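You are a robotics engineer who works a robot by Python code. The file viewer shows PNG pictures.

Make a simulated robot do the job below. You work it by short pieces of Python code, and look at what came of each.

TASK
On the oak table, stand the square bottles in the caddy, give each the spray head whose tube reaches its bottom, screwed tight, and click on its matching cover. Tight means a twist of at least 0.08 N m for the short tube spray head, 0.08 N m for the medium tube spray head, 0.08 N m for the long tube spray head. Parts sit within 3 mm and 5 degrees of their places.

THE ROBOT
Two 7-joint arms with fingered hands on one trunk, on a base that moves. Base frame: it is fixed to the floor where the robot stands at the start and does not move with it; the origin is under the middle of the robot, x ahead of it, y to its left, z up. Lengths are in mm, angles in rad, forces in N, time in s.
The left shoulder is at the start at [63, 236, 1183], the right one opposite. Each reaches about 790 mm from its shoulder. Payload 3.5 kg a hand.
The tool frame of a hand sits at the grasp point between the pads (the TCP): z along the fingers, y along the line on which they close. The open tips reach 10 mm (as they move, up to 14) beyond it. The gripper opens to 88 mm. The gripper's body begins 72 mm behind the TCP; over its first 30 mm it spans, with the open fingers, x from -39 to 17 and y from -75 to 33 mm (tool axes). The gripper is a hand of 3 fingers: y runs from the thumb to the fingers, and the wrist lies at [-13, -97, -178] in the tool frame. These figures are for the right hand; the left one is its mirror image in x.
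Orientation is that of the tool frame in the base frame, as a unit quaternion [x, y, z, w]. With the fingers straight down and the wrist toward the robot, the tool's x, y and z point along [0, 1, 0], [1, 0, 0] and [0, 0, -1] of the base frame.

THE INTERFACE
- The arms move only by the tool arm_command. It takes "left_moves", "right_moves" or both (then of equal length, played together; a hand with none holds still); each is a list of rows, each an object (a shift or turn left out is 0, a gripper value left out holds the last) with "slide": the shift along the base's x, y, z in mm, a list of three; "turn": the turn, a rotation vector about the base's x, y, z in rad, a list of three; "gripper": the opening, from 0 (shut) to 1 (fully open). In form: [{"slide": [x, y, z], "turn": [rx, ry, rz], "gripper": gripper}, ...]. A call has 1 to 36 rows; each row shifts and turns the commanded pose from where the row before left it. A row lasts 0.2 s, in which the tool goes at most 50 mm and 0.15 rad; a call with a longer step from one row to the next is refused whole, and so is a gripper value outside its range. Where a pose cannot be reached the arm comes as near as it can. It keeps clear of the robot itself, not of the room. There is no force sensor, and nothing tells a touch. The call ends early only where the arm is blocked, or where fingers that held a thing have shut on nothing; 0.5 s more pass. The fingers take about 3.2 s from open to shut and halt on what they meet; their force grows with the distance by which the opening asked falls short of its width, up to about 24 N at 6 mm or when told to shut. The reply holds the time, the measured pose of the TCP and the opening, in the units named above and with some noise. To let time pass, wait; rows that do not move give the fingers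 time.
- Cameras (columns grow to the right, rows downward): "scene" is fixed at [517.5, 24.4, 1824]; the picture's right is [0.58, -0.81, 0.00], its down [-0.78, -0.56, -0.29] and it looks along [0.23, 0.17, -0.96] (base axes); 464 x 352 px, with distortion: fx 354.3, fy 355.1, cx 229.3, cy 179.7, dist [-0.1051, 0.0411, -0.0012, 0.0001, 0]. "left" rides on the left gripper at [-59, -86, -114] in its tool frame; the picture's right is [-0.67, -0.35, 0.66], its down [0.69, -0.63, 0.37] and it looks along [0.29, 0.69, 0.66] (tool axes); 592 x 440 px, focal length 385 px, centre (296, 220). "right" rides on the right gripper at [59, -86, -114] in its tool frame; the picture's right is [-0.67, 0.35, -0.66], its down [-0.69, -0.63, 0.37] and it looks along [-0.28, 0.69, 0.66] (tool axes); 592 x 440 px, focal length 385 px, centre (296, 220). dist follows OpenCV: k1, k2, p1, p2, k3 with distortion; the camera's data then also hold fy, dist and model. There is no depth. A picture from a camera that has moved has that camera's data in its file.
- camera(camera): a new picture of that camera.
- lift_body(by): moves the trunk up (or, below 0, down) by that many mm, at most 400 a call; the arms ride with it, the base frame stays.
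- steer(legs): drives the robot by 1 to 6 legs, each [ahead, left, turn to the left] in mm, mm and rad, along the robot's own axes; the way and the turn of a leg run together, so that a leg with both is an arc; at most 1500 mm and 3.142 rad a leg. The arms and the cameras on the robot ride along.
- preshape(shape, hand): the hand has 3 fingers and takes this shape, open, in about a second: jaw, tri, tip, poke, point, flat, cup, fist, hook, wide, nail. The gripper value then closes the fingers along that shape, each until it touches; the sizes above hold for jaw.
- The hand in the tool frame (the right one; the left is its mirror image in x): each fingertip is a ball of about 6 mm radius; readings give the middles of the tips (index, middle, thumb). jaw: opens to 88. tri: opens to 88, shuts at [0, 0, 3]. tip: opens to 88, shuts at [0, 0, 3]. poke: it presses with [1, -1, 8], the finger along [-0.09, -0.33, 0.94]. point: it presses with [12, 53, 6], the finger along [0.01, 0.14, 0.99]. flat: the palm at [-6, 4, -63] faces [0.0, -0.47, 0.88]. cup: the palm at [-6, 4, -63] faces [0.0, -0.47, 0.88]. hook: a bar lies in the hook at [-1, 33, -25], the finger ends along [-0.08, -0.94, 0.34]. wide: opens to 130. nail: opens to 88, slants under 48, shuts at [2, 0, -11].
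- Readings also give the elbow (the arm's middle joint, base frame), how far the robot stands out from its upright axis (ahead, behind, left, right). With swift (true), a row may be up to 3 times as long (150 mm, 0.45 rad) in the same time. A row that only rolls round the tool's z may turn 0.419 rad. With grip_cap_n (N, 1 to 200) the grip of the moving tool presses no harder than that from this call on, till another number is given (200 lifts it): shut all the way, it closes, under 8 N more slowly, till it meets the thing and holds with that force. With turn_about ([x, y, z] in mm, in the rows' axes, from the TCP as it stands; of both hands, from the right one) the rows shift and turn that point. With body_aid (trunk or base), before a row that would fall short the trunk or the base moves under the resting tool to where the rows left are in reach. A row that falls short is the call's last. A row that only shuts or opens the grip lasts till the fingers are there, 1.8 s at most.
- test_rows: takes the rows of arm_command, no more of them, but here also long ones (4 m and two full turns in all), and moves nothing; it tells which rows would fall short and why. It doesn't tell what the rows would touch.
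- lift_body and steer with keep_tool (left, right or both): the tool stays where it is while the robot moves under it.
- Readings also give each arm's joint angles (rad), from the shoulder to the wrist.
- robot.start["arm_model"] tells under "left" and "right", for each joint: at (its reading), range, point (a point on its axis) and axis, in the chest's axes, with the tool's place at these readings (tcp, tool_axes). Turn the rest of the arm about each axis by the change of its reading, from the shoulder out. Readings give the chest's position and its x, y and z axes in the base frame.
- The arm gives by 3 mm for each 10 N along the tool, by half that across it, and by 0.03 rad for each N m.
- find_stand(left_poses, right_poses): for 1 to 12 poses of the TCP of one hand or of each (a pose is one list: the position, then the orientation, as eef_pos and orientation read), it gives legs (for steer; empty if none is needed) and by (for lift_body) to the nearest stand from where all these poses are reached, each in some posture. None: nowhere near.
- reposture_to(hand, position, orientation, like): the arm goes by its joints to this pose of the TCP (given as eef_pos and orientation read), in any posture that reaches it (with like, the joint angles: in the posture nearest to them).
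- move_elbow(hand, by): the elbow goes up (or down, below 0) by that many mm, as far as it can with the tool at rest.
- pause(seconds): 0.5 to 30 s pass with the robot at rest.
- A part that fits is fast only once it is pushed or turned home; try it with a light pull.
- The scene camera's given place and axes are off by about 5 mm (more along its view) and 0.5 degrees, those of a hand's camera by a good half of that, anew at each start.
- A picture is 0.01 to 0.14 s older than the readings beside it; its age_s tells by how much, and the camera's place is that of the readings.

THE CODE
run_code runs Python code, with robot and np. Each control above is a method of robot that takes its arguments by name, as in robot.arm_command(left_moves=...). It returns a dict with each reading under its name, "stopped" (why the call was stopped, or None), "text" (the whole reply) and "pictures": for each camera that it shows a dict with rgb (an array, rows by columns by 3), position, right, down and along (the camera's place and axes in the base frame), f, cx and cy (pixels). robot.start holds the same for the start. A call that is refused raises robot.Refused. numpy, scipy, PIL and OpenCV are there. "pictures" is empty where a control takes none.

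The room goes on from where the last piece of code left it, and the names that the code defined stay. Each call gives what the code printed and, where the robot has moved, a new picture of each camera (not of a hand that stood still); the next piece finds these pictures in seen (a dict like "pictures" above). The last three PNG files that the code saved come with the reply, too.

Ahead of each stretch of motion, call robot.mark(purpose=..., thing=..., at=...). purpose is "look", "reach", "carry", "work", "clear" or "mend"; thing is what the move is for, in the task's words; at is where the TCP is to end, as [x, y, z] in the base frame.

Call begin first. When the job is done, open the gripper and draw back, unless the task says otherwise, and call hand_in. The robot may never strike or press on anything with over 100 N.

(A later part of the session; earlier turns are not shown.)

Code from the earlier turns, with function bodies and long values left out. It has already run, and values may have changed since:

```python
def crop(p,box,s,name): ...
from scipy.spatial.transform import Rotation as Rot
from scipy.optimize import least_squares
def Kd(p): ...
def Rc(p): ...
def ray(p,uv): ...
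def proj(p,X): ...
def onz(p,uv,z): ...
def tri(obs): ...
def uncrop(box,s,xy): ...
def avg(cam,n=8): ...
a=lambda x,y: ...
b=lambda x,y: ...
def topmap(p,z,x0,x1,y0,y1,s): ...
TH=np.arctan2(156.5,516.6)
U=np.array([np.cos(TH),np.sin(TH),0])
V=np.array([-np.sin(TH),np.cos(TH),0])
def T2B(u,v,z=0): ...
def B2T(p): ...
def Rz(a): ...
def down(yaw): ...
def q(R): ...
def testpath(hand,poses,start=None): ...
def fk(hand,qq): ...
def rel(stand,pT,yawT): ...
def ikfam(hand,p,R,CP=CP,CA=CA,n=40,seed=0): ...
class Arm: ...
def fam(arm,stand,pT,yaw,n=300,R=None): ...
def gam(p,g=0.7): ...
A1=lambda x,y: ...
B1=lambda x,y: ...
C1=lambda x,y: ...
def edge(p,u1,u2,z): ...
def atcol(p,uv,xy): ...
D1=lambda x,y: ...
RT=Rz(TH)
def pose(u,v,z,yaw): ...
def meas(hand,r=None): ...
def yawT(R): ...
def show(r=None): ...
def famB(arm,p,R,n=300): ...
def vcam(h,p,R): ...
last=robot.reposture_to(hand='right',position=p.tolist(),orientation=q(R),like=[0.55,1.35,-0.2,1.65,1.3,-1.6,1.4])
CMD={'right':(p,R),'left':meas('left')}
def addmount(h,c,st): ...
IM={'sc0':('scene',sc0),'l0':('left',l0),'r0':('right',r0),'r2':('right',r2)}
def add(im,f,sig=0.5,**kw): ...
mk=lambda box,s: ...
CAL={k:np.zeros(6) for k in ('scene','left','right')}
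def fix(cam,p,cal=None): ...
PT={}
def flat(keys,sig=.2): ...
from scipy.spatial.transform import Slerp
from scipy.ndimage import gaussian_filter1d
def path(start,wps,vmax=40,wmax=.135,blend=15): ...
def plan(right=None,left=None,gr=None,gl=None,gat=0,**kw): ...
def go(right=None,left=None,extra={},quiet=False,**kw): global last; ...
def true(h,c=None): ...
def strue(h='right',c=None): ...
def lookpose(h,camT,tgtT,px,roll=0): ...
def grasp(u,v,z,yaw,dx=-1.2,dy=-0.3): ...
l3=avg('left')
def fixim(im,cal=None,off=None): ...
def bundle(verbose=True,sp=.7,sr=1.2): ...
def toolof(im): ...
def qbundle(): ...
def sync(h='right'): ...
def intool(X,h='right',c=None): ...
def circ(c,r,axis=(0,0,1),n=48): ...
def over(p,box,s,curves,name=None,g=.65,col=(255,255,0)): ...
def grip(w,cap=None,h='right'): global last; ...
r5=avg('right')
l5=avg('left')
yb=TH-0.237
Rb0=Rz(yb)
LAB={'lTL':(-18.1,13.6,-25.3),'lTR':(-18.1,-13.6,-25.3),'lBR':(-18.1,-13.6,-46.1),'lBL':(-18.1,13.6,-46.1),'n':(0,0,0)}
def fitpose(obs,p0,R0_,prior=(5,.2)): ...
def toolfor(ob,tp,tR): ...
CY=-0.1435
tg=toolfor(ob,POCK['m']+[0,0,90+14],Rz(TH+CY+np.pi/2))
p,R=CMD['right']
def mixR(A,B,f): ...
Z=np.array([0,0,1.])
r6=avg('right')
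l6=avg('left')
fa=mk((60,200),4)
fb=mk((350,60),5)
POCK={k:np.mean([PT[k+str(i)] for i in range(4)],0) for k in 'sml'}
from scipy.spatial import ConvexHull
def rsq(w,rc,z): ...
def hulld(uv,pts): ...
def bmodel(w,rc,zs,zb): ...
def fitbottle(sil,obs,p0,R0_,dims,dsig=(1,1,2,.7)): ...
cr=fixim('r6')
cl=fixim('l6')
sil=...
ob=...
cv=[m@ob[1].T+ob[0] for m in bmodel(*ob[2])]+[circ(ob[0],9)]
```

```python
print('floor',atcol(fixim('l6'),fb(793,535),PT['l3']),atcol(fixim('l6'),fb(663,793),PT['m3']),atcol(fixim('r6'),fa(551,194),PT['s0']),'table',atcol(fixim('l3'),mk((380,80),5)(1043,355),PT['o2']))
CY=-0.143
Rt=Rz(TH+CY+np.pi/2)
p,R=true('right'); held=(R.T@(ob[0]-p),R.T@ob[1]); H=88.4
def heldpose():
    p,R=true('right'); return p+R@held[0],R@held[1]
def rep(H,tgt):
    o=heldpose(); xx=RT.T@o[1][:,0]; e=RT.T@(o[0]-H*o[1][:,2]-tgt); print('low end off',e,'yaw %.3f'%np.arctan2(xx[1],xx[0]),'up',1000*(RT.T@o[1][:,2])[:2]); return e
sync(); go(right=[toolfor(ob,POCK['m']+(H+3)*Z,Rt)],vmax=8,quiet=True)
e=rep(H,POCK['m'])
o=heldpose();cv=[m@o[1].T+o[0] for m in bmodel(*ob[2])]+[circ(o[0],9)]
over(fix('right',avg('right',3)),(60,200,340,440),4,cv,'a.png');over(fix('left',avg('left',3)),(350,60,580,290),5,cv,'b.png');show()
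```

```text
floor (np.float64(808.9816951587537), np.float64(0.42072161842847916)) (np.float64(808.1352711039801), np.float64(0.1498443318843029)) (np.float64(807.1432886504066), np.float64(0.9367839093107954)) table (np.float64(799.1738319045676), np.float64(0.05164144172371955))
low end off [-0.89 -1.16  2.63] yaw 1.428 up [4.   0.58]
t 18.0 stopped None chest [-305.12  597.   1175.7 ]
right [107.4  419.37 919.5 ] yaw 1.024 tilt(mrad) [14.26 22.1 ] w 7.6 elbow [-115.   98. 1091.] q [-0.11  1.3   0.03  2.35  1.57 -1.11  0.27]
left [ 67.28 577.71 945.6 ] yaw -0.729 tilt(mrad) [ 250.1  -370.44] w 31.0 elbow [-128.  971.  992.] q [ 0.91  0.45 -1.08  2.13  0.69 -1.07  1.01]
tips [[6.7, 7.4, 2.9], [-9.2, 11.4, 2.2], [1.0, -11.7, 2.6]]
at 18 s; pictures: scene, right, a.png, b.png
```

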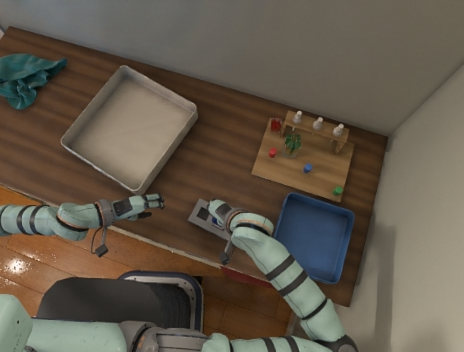

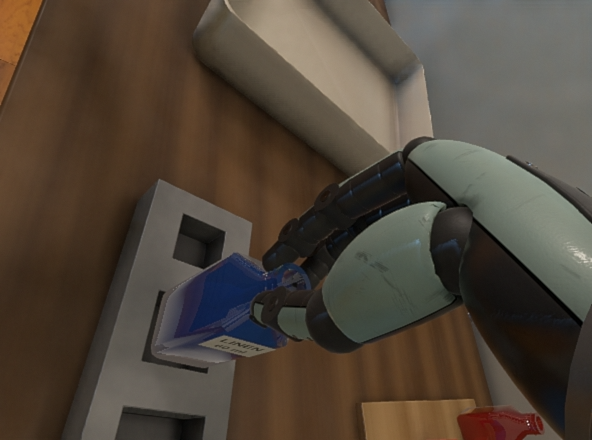

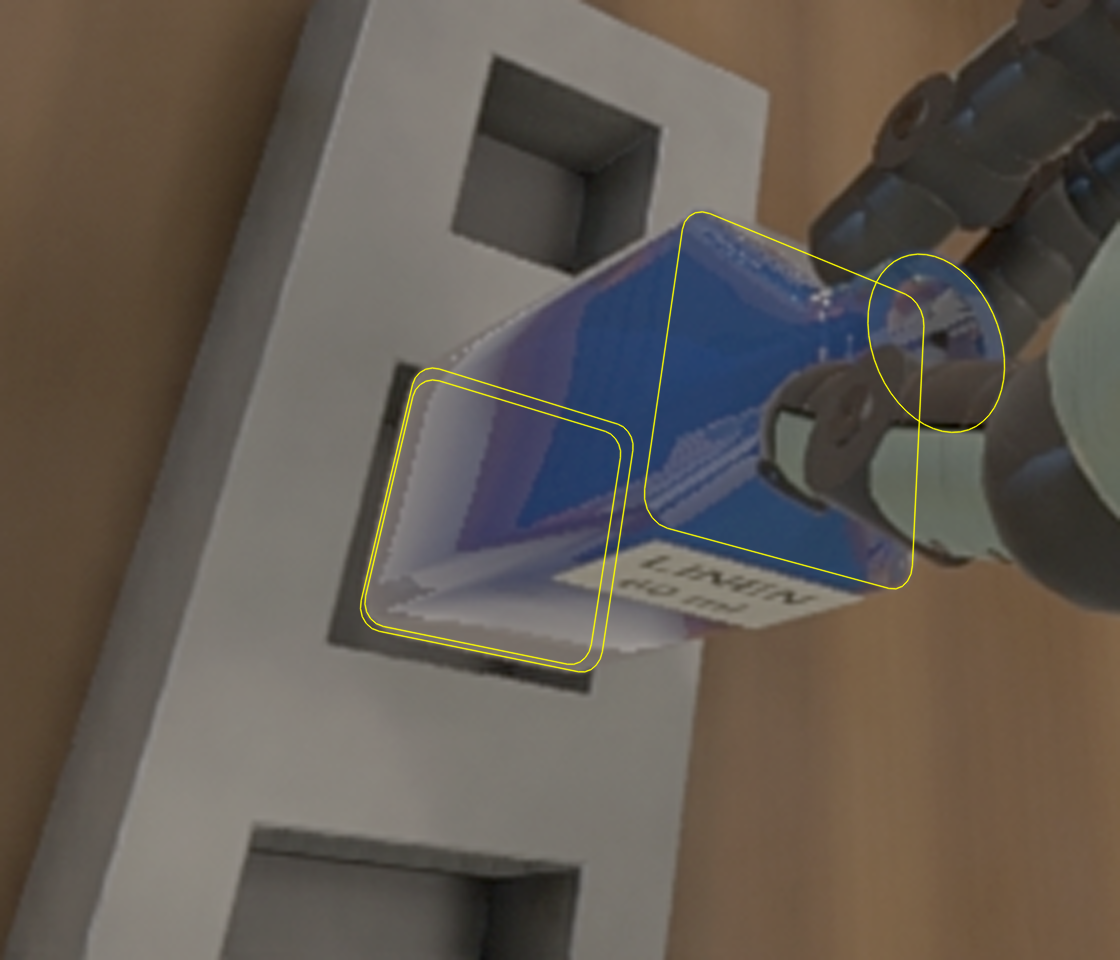

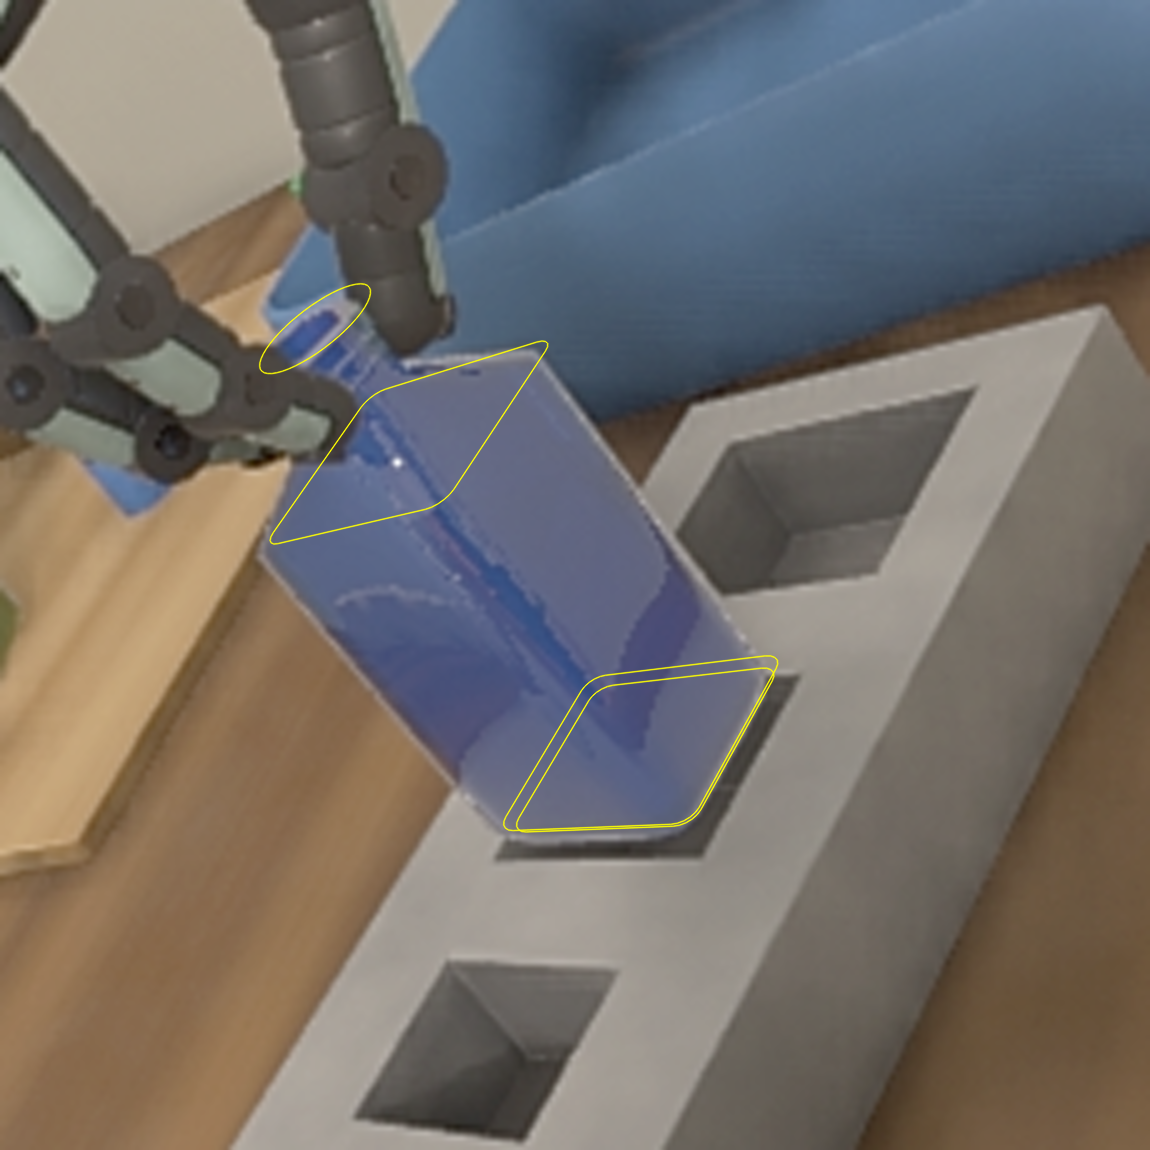

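```python
from scipy.ndimage import map_coordinates
def cadmodel():
    out={}
    for k,(w,l) in dict(o=(71.8,184.1),s=(31.1,31.1),m=(37.1,37.1),l=(43.1,43.1)).items():
        c=np.mean([PT[k+str(i)] for i in range(4)],0); c[2]=831.85
        out[k]=np.array([c+Rz(TH+CY)@np.array([sx*w/2,sy*l/2,0]) for sx,sy in [(1,1),(-1,1),(-1,-1),(1,-1)]])
    return out
CAD=cadmodel()
def register(h,p,cad=None,verbose=True,sp=.9,sr=1.5):
    cad=cad or CAD
    im=p['rgb'].astype(float); gr=im[...,2]; x=np.zeros(6)
    X=[];N=[];TT=[]
    for k,C in cad.items():
        for i in range(4):
            A,B=C[i],C[(i+1)%4]; L=np.linalg.norm(B-A); n=(A+B)/2-C.mean(0); n/=np.linalg.norm(n); n*=(-1 if k=='o' else 1)
            for t in np.arange(3,L-2.9,1.5): X.append(A+(B-A)*t/L);N.append(n);TT.append((B-A)/L)
    X,N,TT=map(np.array,(X,N,TT))
    cam=lambda x:fix(h,p,{h:CAL[h]+x})
    for rad in (5,2.5):
        c=cam(x); uv=proj(c,X); t=proj(c,X+TT)-uv; t/=np.linalg.norm(t,axis=1)[:,None]; n=np.c_[-t[:,1],t[:,0]]; n*=np.sign(((proj(c,X+N)-uv)*n).sum(1))[:,None]
        ss=np.arange(-rad-1,rad+1.01,.25); P=uv[:,None]+ss[None,:,None]*n[:,None]
        pr=map_coordinates(gr,[P[...,1],P[...,0]],order=3,mode='nearest'); g=gaussian_filter1d(pr,2,axis=1,order=1)*4
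        j=g[:,4:-4].argmax(1)+4; ii=np.arange(len(j)); gm=g[ii,j]; d=ss[j]+.25*.5*(g[ii,j-1]-g[ii,j+1])/(g[ii,j-1]-2*gm+g[ii,j+1]-1e-9)
        E=uv+d[:,None]*n; I=E+3*n; col=np.stack([map_coordinates(im[...,k],[I[:,1],I[:,0]],order=1) for k in range(3)],1)+1e-6
        ok=(gm>4)&(abs(d)<rad)&(uv[:,0]>6)&(uv[:,0]<585)&(uv[:,1]>6)&(uv[:,1]<433)&(col[:,2]/col[:,0]>.72)&(col[:,2]/col[:,0]<1.08)&(col[:,1]/col[:,0]<1.05)&(col[:,0]>55)
        def f(x): return np.r_[((proj(cam(x),X[ok])-E[ok])*n[ok]).sum(1)/.6,x/np.array([sp]*3+[sr]*3)]
        def loss(z):
            r=np.array([np.log1p(z),1/(1+z),-1/(1+z)**2]); r[:,-6:]=[z[-6:],np.ones(6),np.zeros(6)]; return r
        s=least_squares(f,x,loss=loss); x=s.x
    if verbose: print(h,'reg n',ok.sum(),'med res %.2f'%np.median(abs(s.fun[:-6])*.6),'off',x)
    return cam(x)
def snap(h,n=5,**kw): return register(h,avg(h,n),**kw)
def tool_from(c,h='right'):
    c0=fix(h,vcam(h,np.zeros(3),np.eye(3))); R=Rc(c)@Rc(c0).T; return c['position']-R@c0['position'],R
register('left',l3);register('left',l6);c6=register('right',r6)
p,R=tool_from(fixim('r6')); held=(R.T@(ob[0]-p),R.T@ob[1])
cr=snap('right');cl=snap('left')
def heldpose():
    p,R=tool_from(cr); return p+R@held[0],R@held[1]
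e=rep(H,POCK['m'])
o=heldpose();cv=[m@o[1].T+o[0] for m in bmodel(*ob[2])]+[circ(o[0],9)]+[np.r_[C,C[:1]] for C in CAD.values()]
over(cr,(60,200,340,440),4,cv,'a.png');over(cl,(350,60,580,290),5,cv,'b.png');
```

```text
left reg n 577 med res 0.08 off [ 0.27 -0.06  1.28 -0.69  1.54 -2.13]
left reg n 491 med res 0.09 off [ 0.22  0.08  1.29 -0.55  1.39 -2.06]
right reg n 318 med res 0.16 off [ 0.32 -0.33 -0.14 -0.69 -0.69 -2.77]
right reg n 318 med res 0.16 off [ 0.67 -1.39  0.89 -0.02 -0.41 -2.32]
left reg n 475 med res 0.08 off [ 0.16 -0.04  1.23 -0.64  1.45 -2.19]
low end off [-0.2   0.48  2.99] yaw 1.430 up [3.35 2.03]
at 18 s; pictures: a.png, b.png
```

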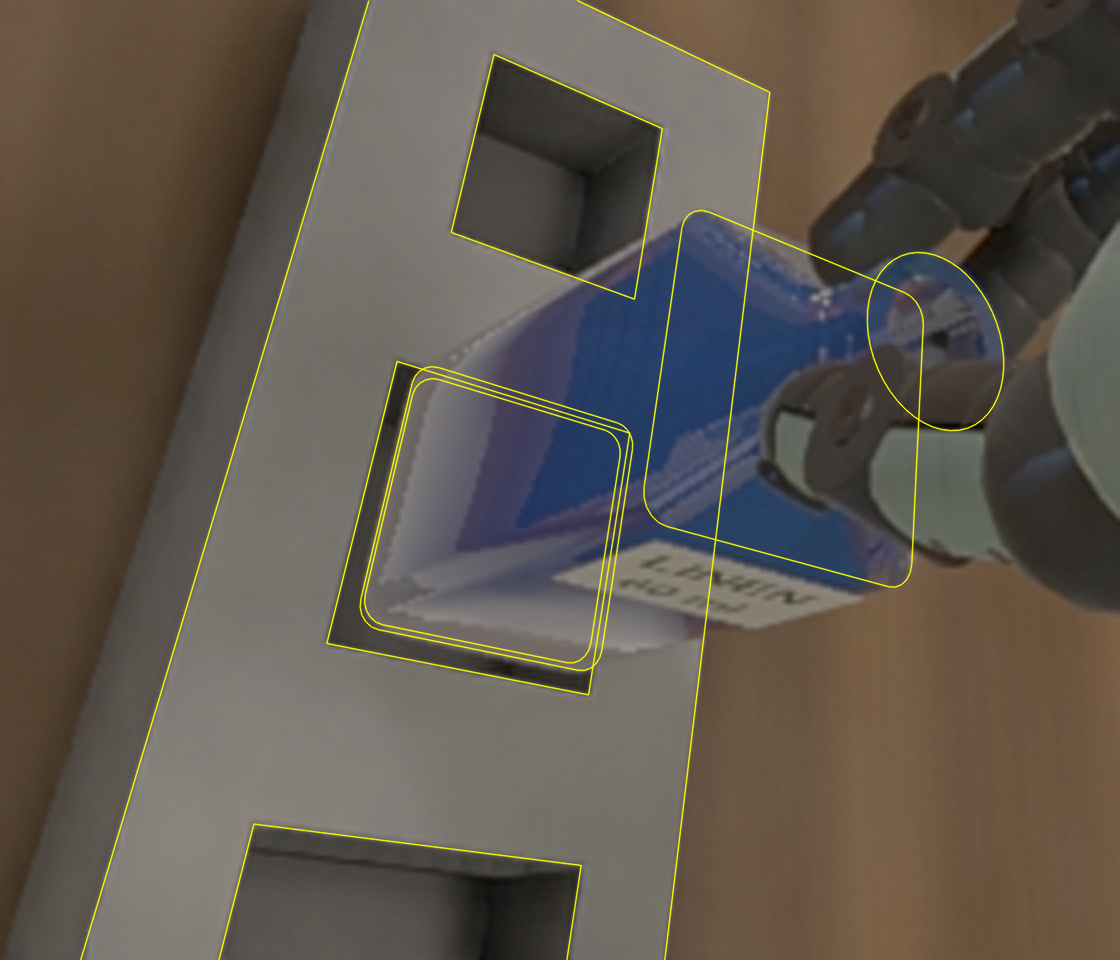

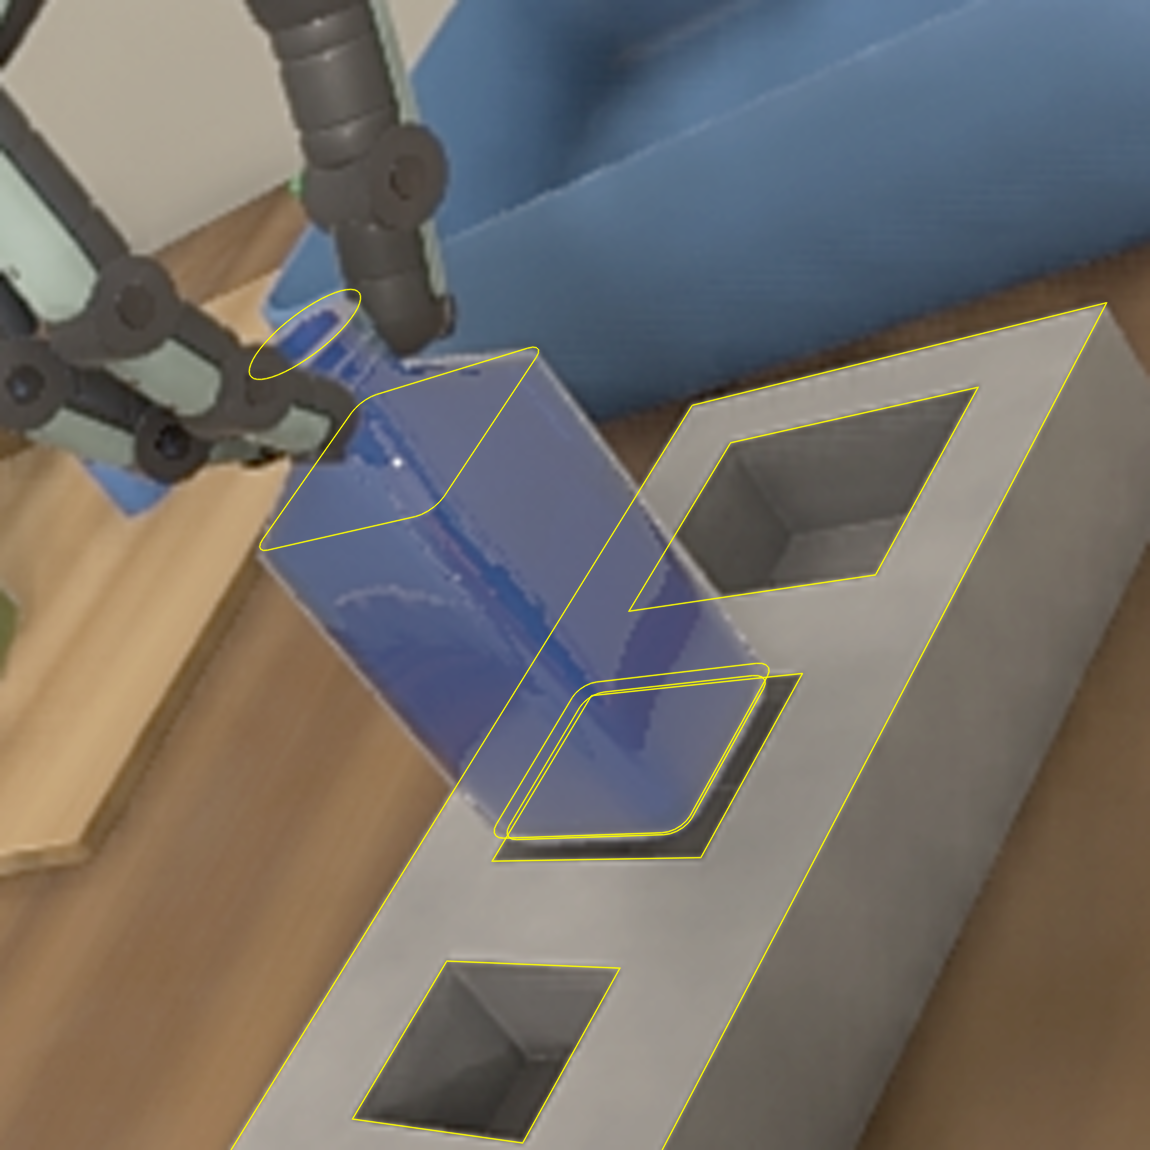

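```python
def shift(dT,rot=None,about=None,**kw):
    sync(); p,R=CMD['right']; D=Rot.from_rotvec(RT@np.array(rot if rot is not None else [0,0,0.],float)).as_matrix(); a_=p if about is None else about
    go(right=[(a_+D@(p-a_)+RT@np.array(dT,float),D@R)],**kw)
shift([0.15,-0.4,-26.8],vmax=7)
cr=snap('right');cl=snap('left');e=rep(H,POCK['m'])
o=heldpose();cv=[m@o[1].T+o[0] for m in bmodel(*ob[2])][:1]+[circ(o[0],9)]
over(cr,(60,200,340,440),3,cv,'a.png');over(cl,(350,60,580,290),4,cv,'b.png');
```

```text
t 19.4 stopped None chest [-305.48  596.49 1175.7 ]
right [106.07 418.42 893.6 ] yaw 1.028 tilt(mrad) [15.04 23.96] w 8.8 elbow [-119.  107. 1074.] q [-0.11  1.25 -0.03  2.32  1.5  -1.08  0.22]
left [ 66.93 577.92 945.8 ] yaw -0.733 tilt(mrad) [ 250.07 -374.52] w 31.0 elbow [-128.  971.  992.] q [ 0.91  0.45 -1.08  2.13  0.69 -1.07  1.01]
tips [[4.1, 8.0, 3.2], [-8.7, 9.9, 3.2], [1.0, -13.1, 2.8]]
right reg n 307 med res 0.14 off [ 1.2   0.27  1.04 -0.52 -0.07 -2.61]
left reg n 470 med res 0.10 off [ 0.22 -0.13  1.3  -0.7   1.42 -2.21]
low end off [ -0.79  -0.03 -22.85] yaw 1.430 up [3.55 0.71]
at 19 s; pictures: scene, right, a.png, b.png
```

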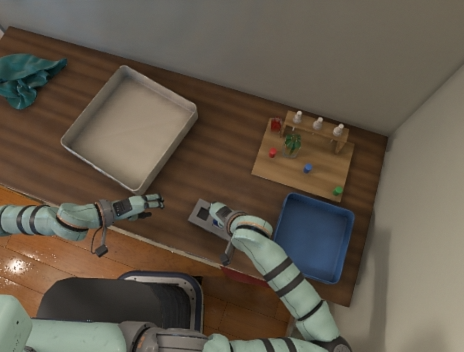

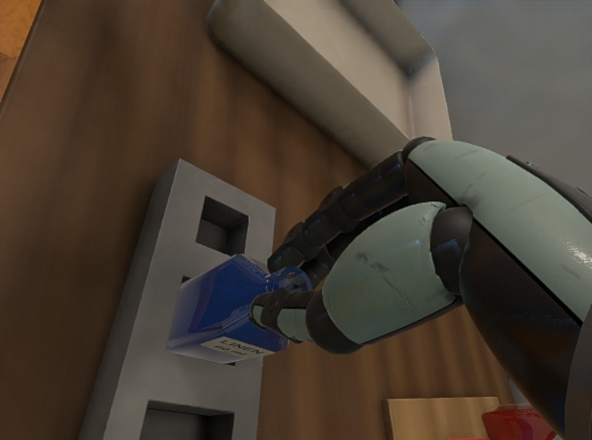

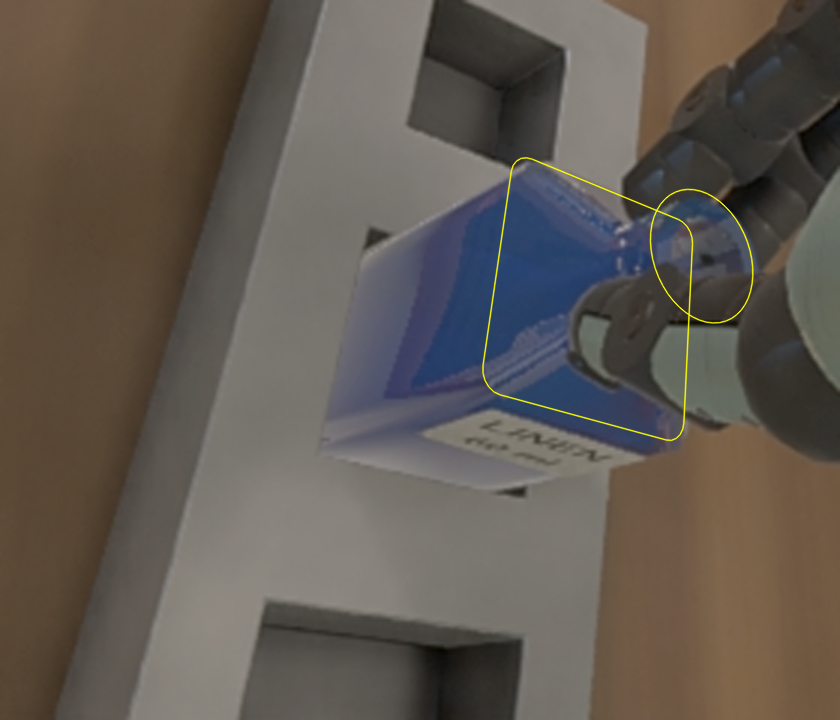

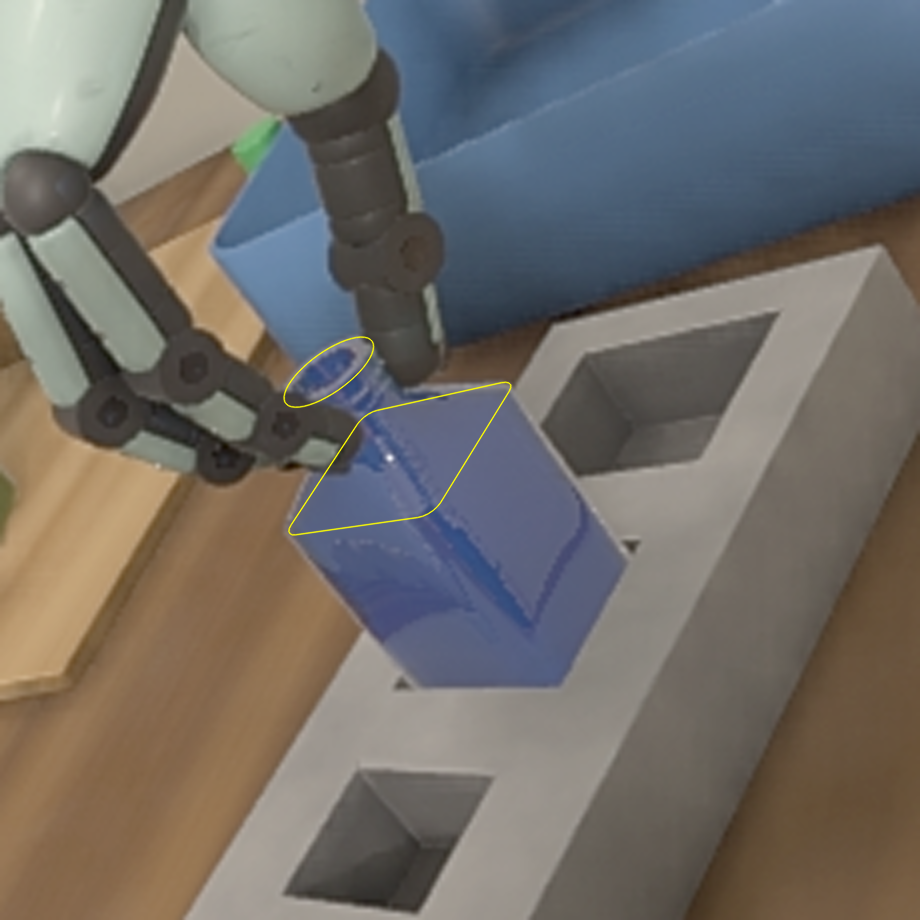

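```python
robot.mark(purpose='clear',thing='blue square bottle',at=(true('right')[0]+40*Z).tolist())
grip(30)
gn=B2T(PT['gn']);print(gn)
tg=grasp(gn[0],gn[1],gn[2]+20,-.45)
robot.mark(purpose='reach',thing='green square bottle',at=(tg[0]-22*Z).tolist())
sync();p,R=CMD['right']
go(right=[(p+35*Z,R),(tg[0]+22*Z-25*U,tg[1]),tg],blend=12)
strue()
r7=avg('right');l7=snap('left')
over(fix('right',r7),(60,0,390,400),3,[circ(PT['gn'],9),circ(PT['h1'],6.3)],'a.png');over(l7,(350,60,580,290),5,[],'b.png');
```

```text
t 20.6 stopped None chest [-304.72  596.26 1175.2 ]
right [106.7  417.39 892.2 ] yaw 1.024 tilt(mrad) [16.09 21.28] w 29.3 elbow [-119.  107. 1074.] q [-0.11  1.24 -0.03  2.32  1.5  -1.08  0.23]
left [ 67.26 577.61 945.7 ] yaw -0.733 tilt(mrad) [ 250.07 -374.52] w 31.0 elbow [-128.  971.  992.] q [ 0.91  0.45 -1.08  2.13  0.69 -1.07  1.01]
tips [[4.5, 21.5, 3.1], [-9.3, 21.3, 2.5], [0.2, -22.7, 2.4]]
[387.85 289.98 912.61]
t 23.9 stopped None chest [-303.44  597.02 1176.2 ]
right [388.29 290.81 932.6 ] yaw -0.450 tilt(mrad) [-5.72 -6.88] w 29.9 elbow [  36.  204. 1078.] q [ 0.74  1.08 -0.38  1.39  1.13 -1.64  1.48]
left [ 67.28 577.71 945.7 ] yaw -0.732 tilt(mrad) [ 247.65 -371.24] w 31.0 elbow [-124.  974.  991.] q [ 0.91  0.45 -1.08  2.13  0.69 -1.07  1.01]
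tips [[5.3, 20.6, 4.5], [-9.3, 21.3, 2.5], [0.2, -22.7, 2.4]]
right cam-derived [389.98 288.81 932.61] yaw -0.451 tilt [-2.88 -6.04] cmd [388.65 290.93 932.61]
left reg n 471 med res 0.10 off [ 0.25 -0.08  1.29 -0.98  1.37 -2.14]
at 24 s; pictures: scene, right, a.png, b.png
```

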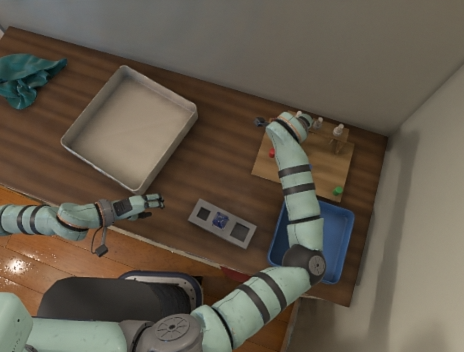

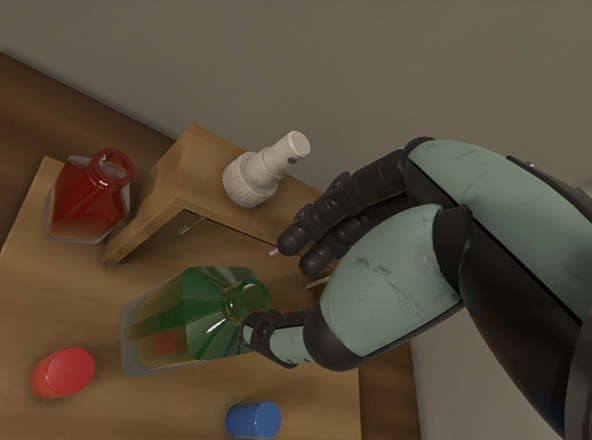

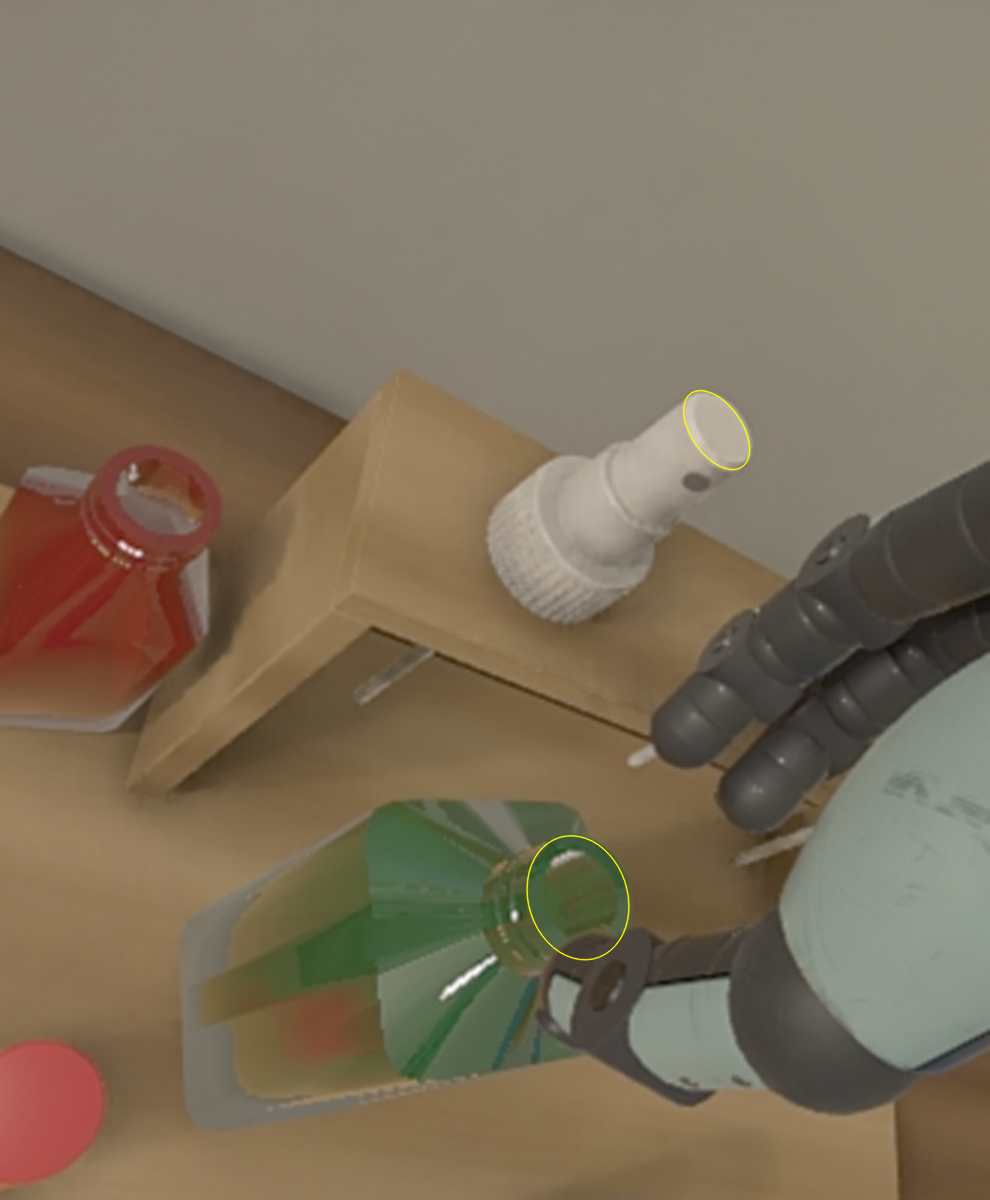

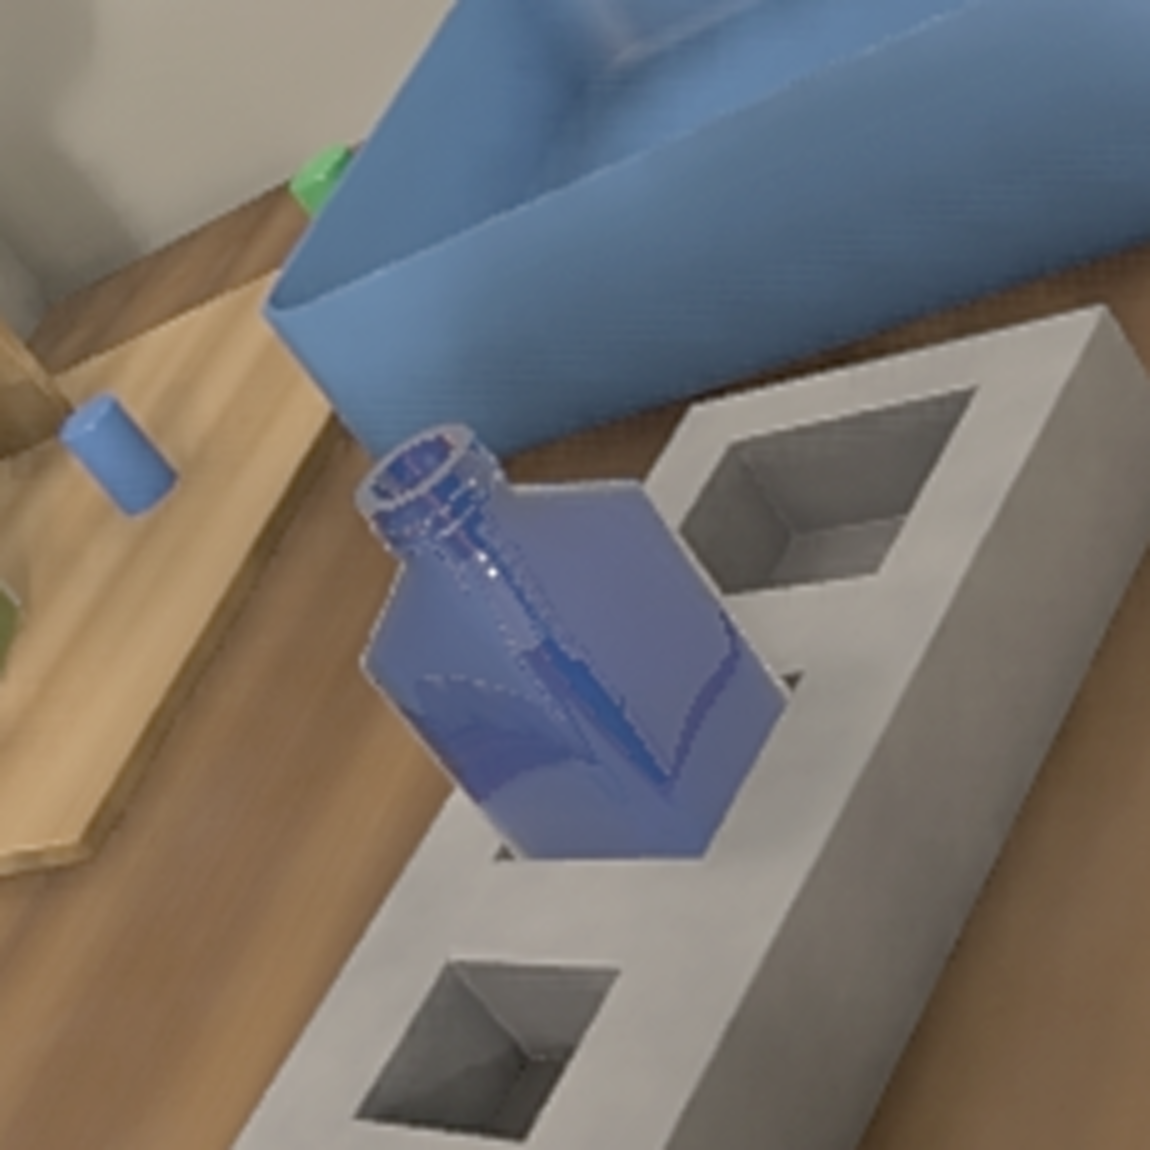

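```python
crop(gam(r7,.6),(20,130,200,290),6,'c.png')
sync();go(right=[grasp(gn[0],gn[1],gn[2]-1.6,-.45,dx=-1.5)],vmax=12,quiet=True)
strue();print(intool(PT['gn']))
r8=avg('right')
over(fix('right',r8),(170,190,390,380),4,[circ(PT['gn'],9)],'a.png')
if np.abs(intool(PT['gn'])-[-1.5,-.3,-1.8]).max()<1.5:
    grip(0,12)
    r9=avg('right');l9=snap('left')
    over(fix('right',r9),(100,220,340,400),5,[circ(PT['gn'],9)],'b.png')
```

```text
right cam-derived [389.15 291.97 912.21] yaw -0.451 tilt [-1.09 -1.66] cmd [388.78 291.2  911.01]
[-2.36 -0.3  -0.39]
t 26.7 stopped None chest [-303.66  596.98 1176.2 ]
right [388.52 291.89 912.3 ] yaw -0.451 tilt(mrad) [ 3.44 -2.86] w 10.2 elbow [  31.  207. 1064.] q [ 0.71  1.05 -0.39  1.37  1.07 -1.59  1.47]
left [ 67.28 577.71 945.6 ] yaw -0.732 tilt(mrad) [ 247.65 -371.24] w 31.0 elbow [-124.  974.  991.] q [ 0.91  0.45 -1.08  2.13  0.69 -1.07  1.01]
tips [[4.6, 7.1, 2.4], [-9.4, 11.1, 2.6], [0.5, -13.7, 2.1]]
left reg n 469 med res 0.09 off [ 0.19 -0.1   1.11 -0.69  1.44 -2.03]
at 27 s; pictures: scene, right, c.png, a.png, b.png
```

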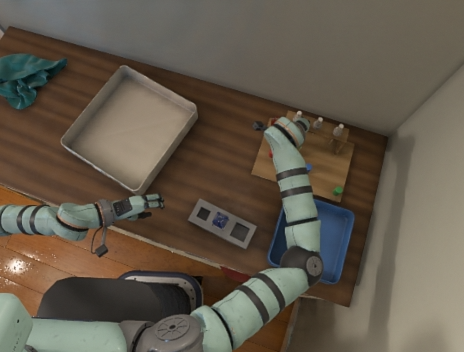

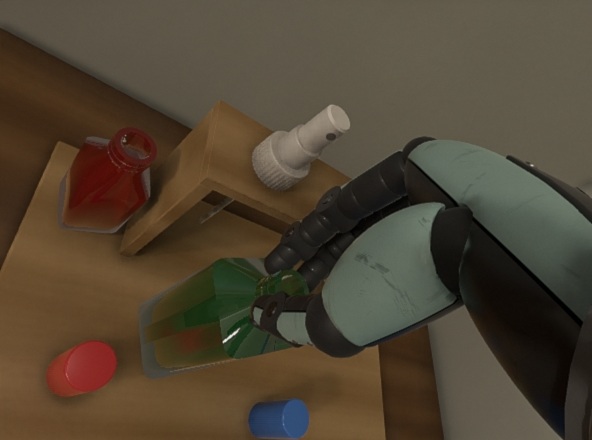

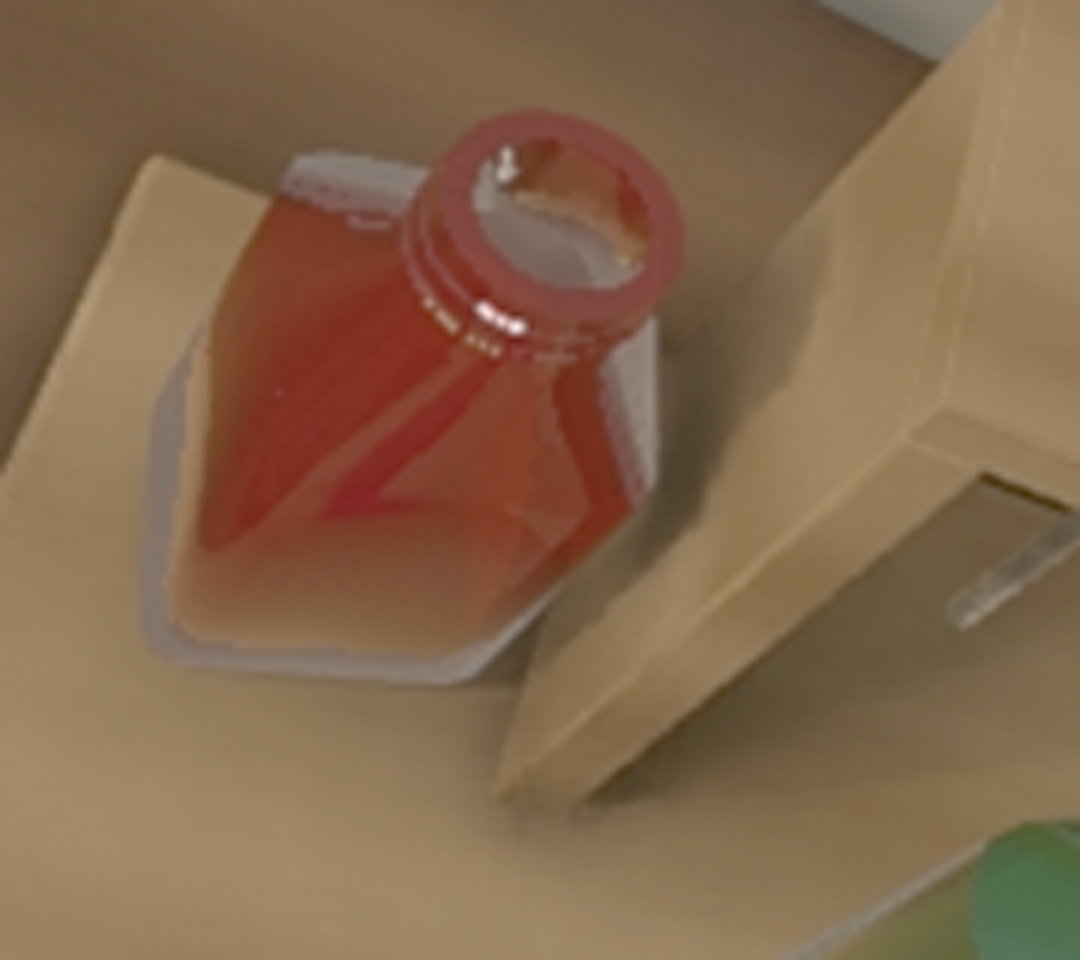

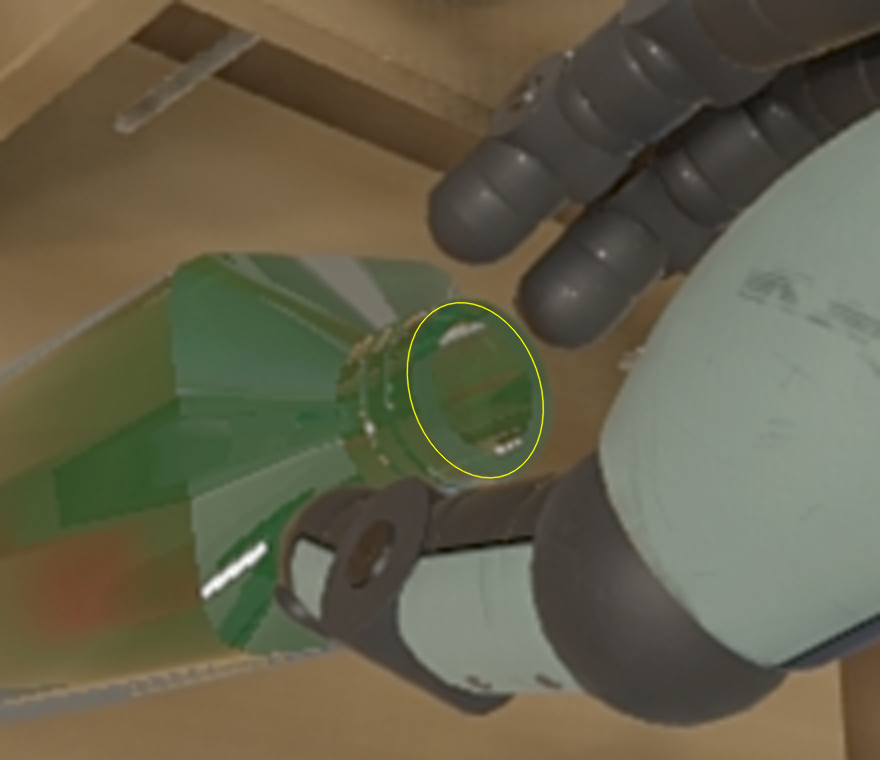

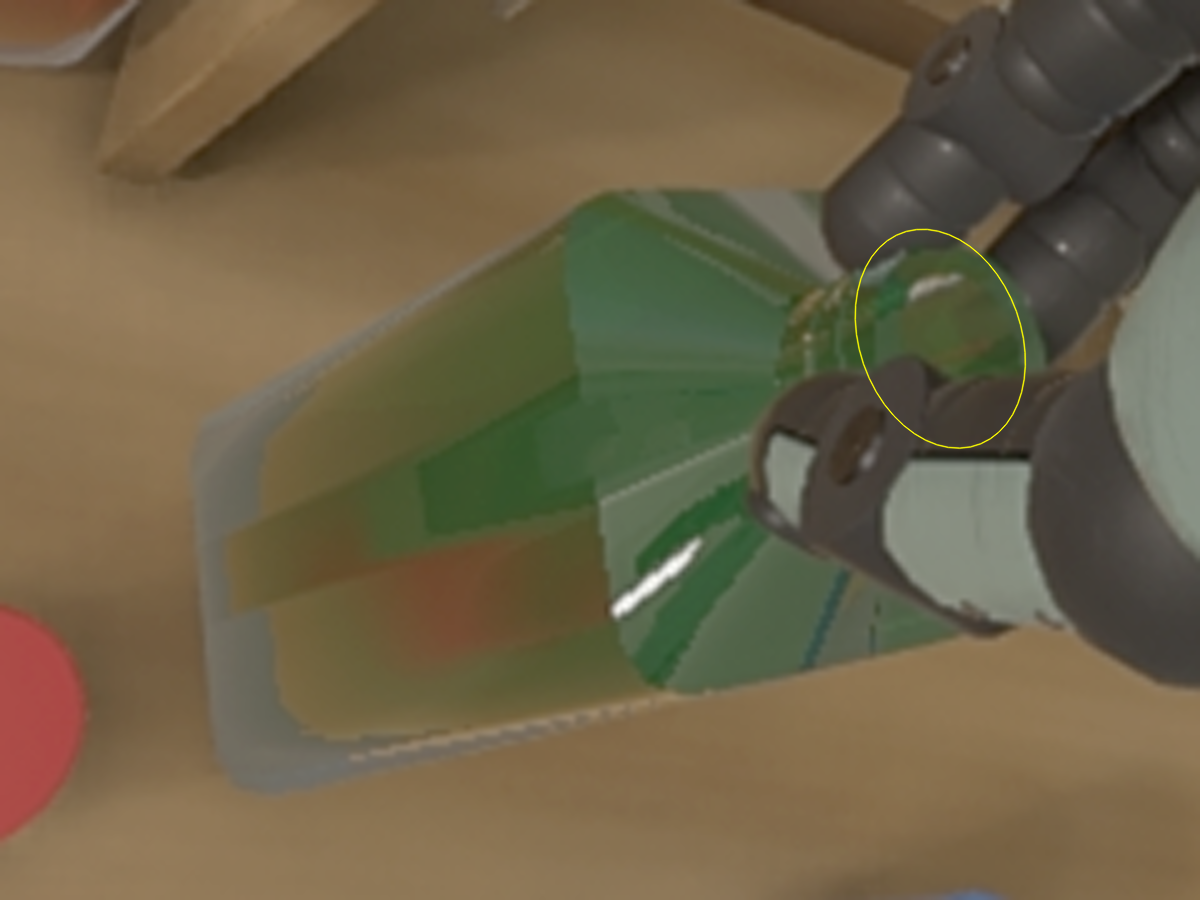

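```python
fa=mk((100,220),5);c9=fix('right',r9)
d=B2T(onz(c9,fa(193,480),807))-B2T(onz(c9,fa(213,740),807)); yg=np.arctan2(d[1],d[0]);print(yg)
ob=(onz(c9,fa(958,355),913),Rz(TH+yg))
tg=toolfor(ob,POCK['l']+(106+10)*Z,Rt);print(B2T(tg[0]),yawT(tg[1]))
sync(); p,R=CMD['right']
robot.mark(purpose='carry',thing='green square bottle',at=(tg[0]-34*Z).tolist())
go(right=[(p+30*Z-2*U,R),(p+58*Z-20*U,mixR(R,tg[1],.04)),(tg[0]+20*Z+12*U,tg[1]),tg],vmax=30,blend=10)
cr=snap('right');cl=snap('left')
crop(gam(cr,.6),(80,200,340,440),4,'a.png');crop(gam(cl,.7),(370,10,590,210),5,'b.png')
```

```text
0.29988375476271906
[ 98.06 361.25 947.45] 0.6768888894247721
t 29.7 stopped None chest [-306.21  596.5  1175.2 ]
right [ 96.79 360.21 947.8 ] yaw 0.680 tilt(mrad) [-0.54  2.78] w 10.2 elbow [-175.   89. 1091.] q [-0.39  1.21  0.41  2.44  1.54 -1.29  0.58]
left [ 67.38 577.68 945.6 ] yaw -0.732 tilt(mrad) [ 247.65 -371.24] w 31.0 elbow [-124.  977.  991.] q [ 0.91  0.45 -1.08  2.13  0.69 -1.06  1.01]
tips [[4.6, 7.1, 2.4], [-10.4, 10.1, 2.7], [1.5, -13.2, 1.7]]
right reg n 383 med res 0.15 off [ 0.16  0.56 -0.28  0.17 -1.82 -2.5 ]
left reg n 404 med res 0.10 off [ 0.39 -0.12  1.14 -0.83  1.02 -2.24]
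at 30 s; pictures: scene, right, a.png, b.png
```

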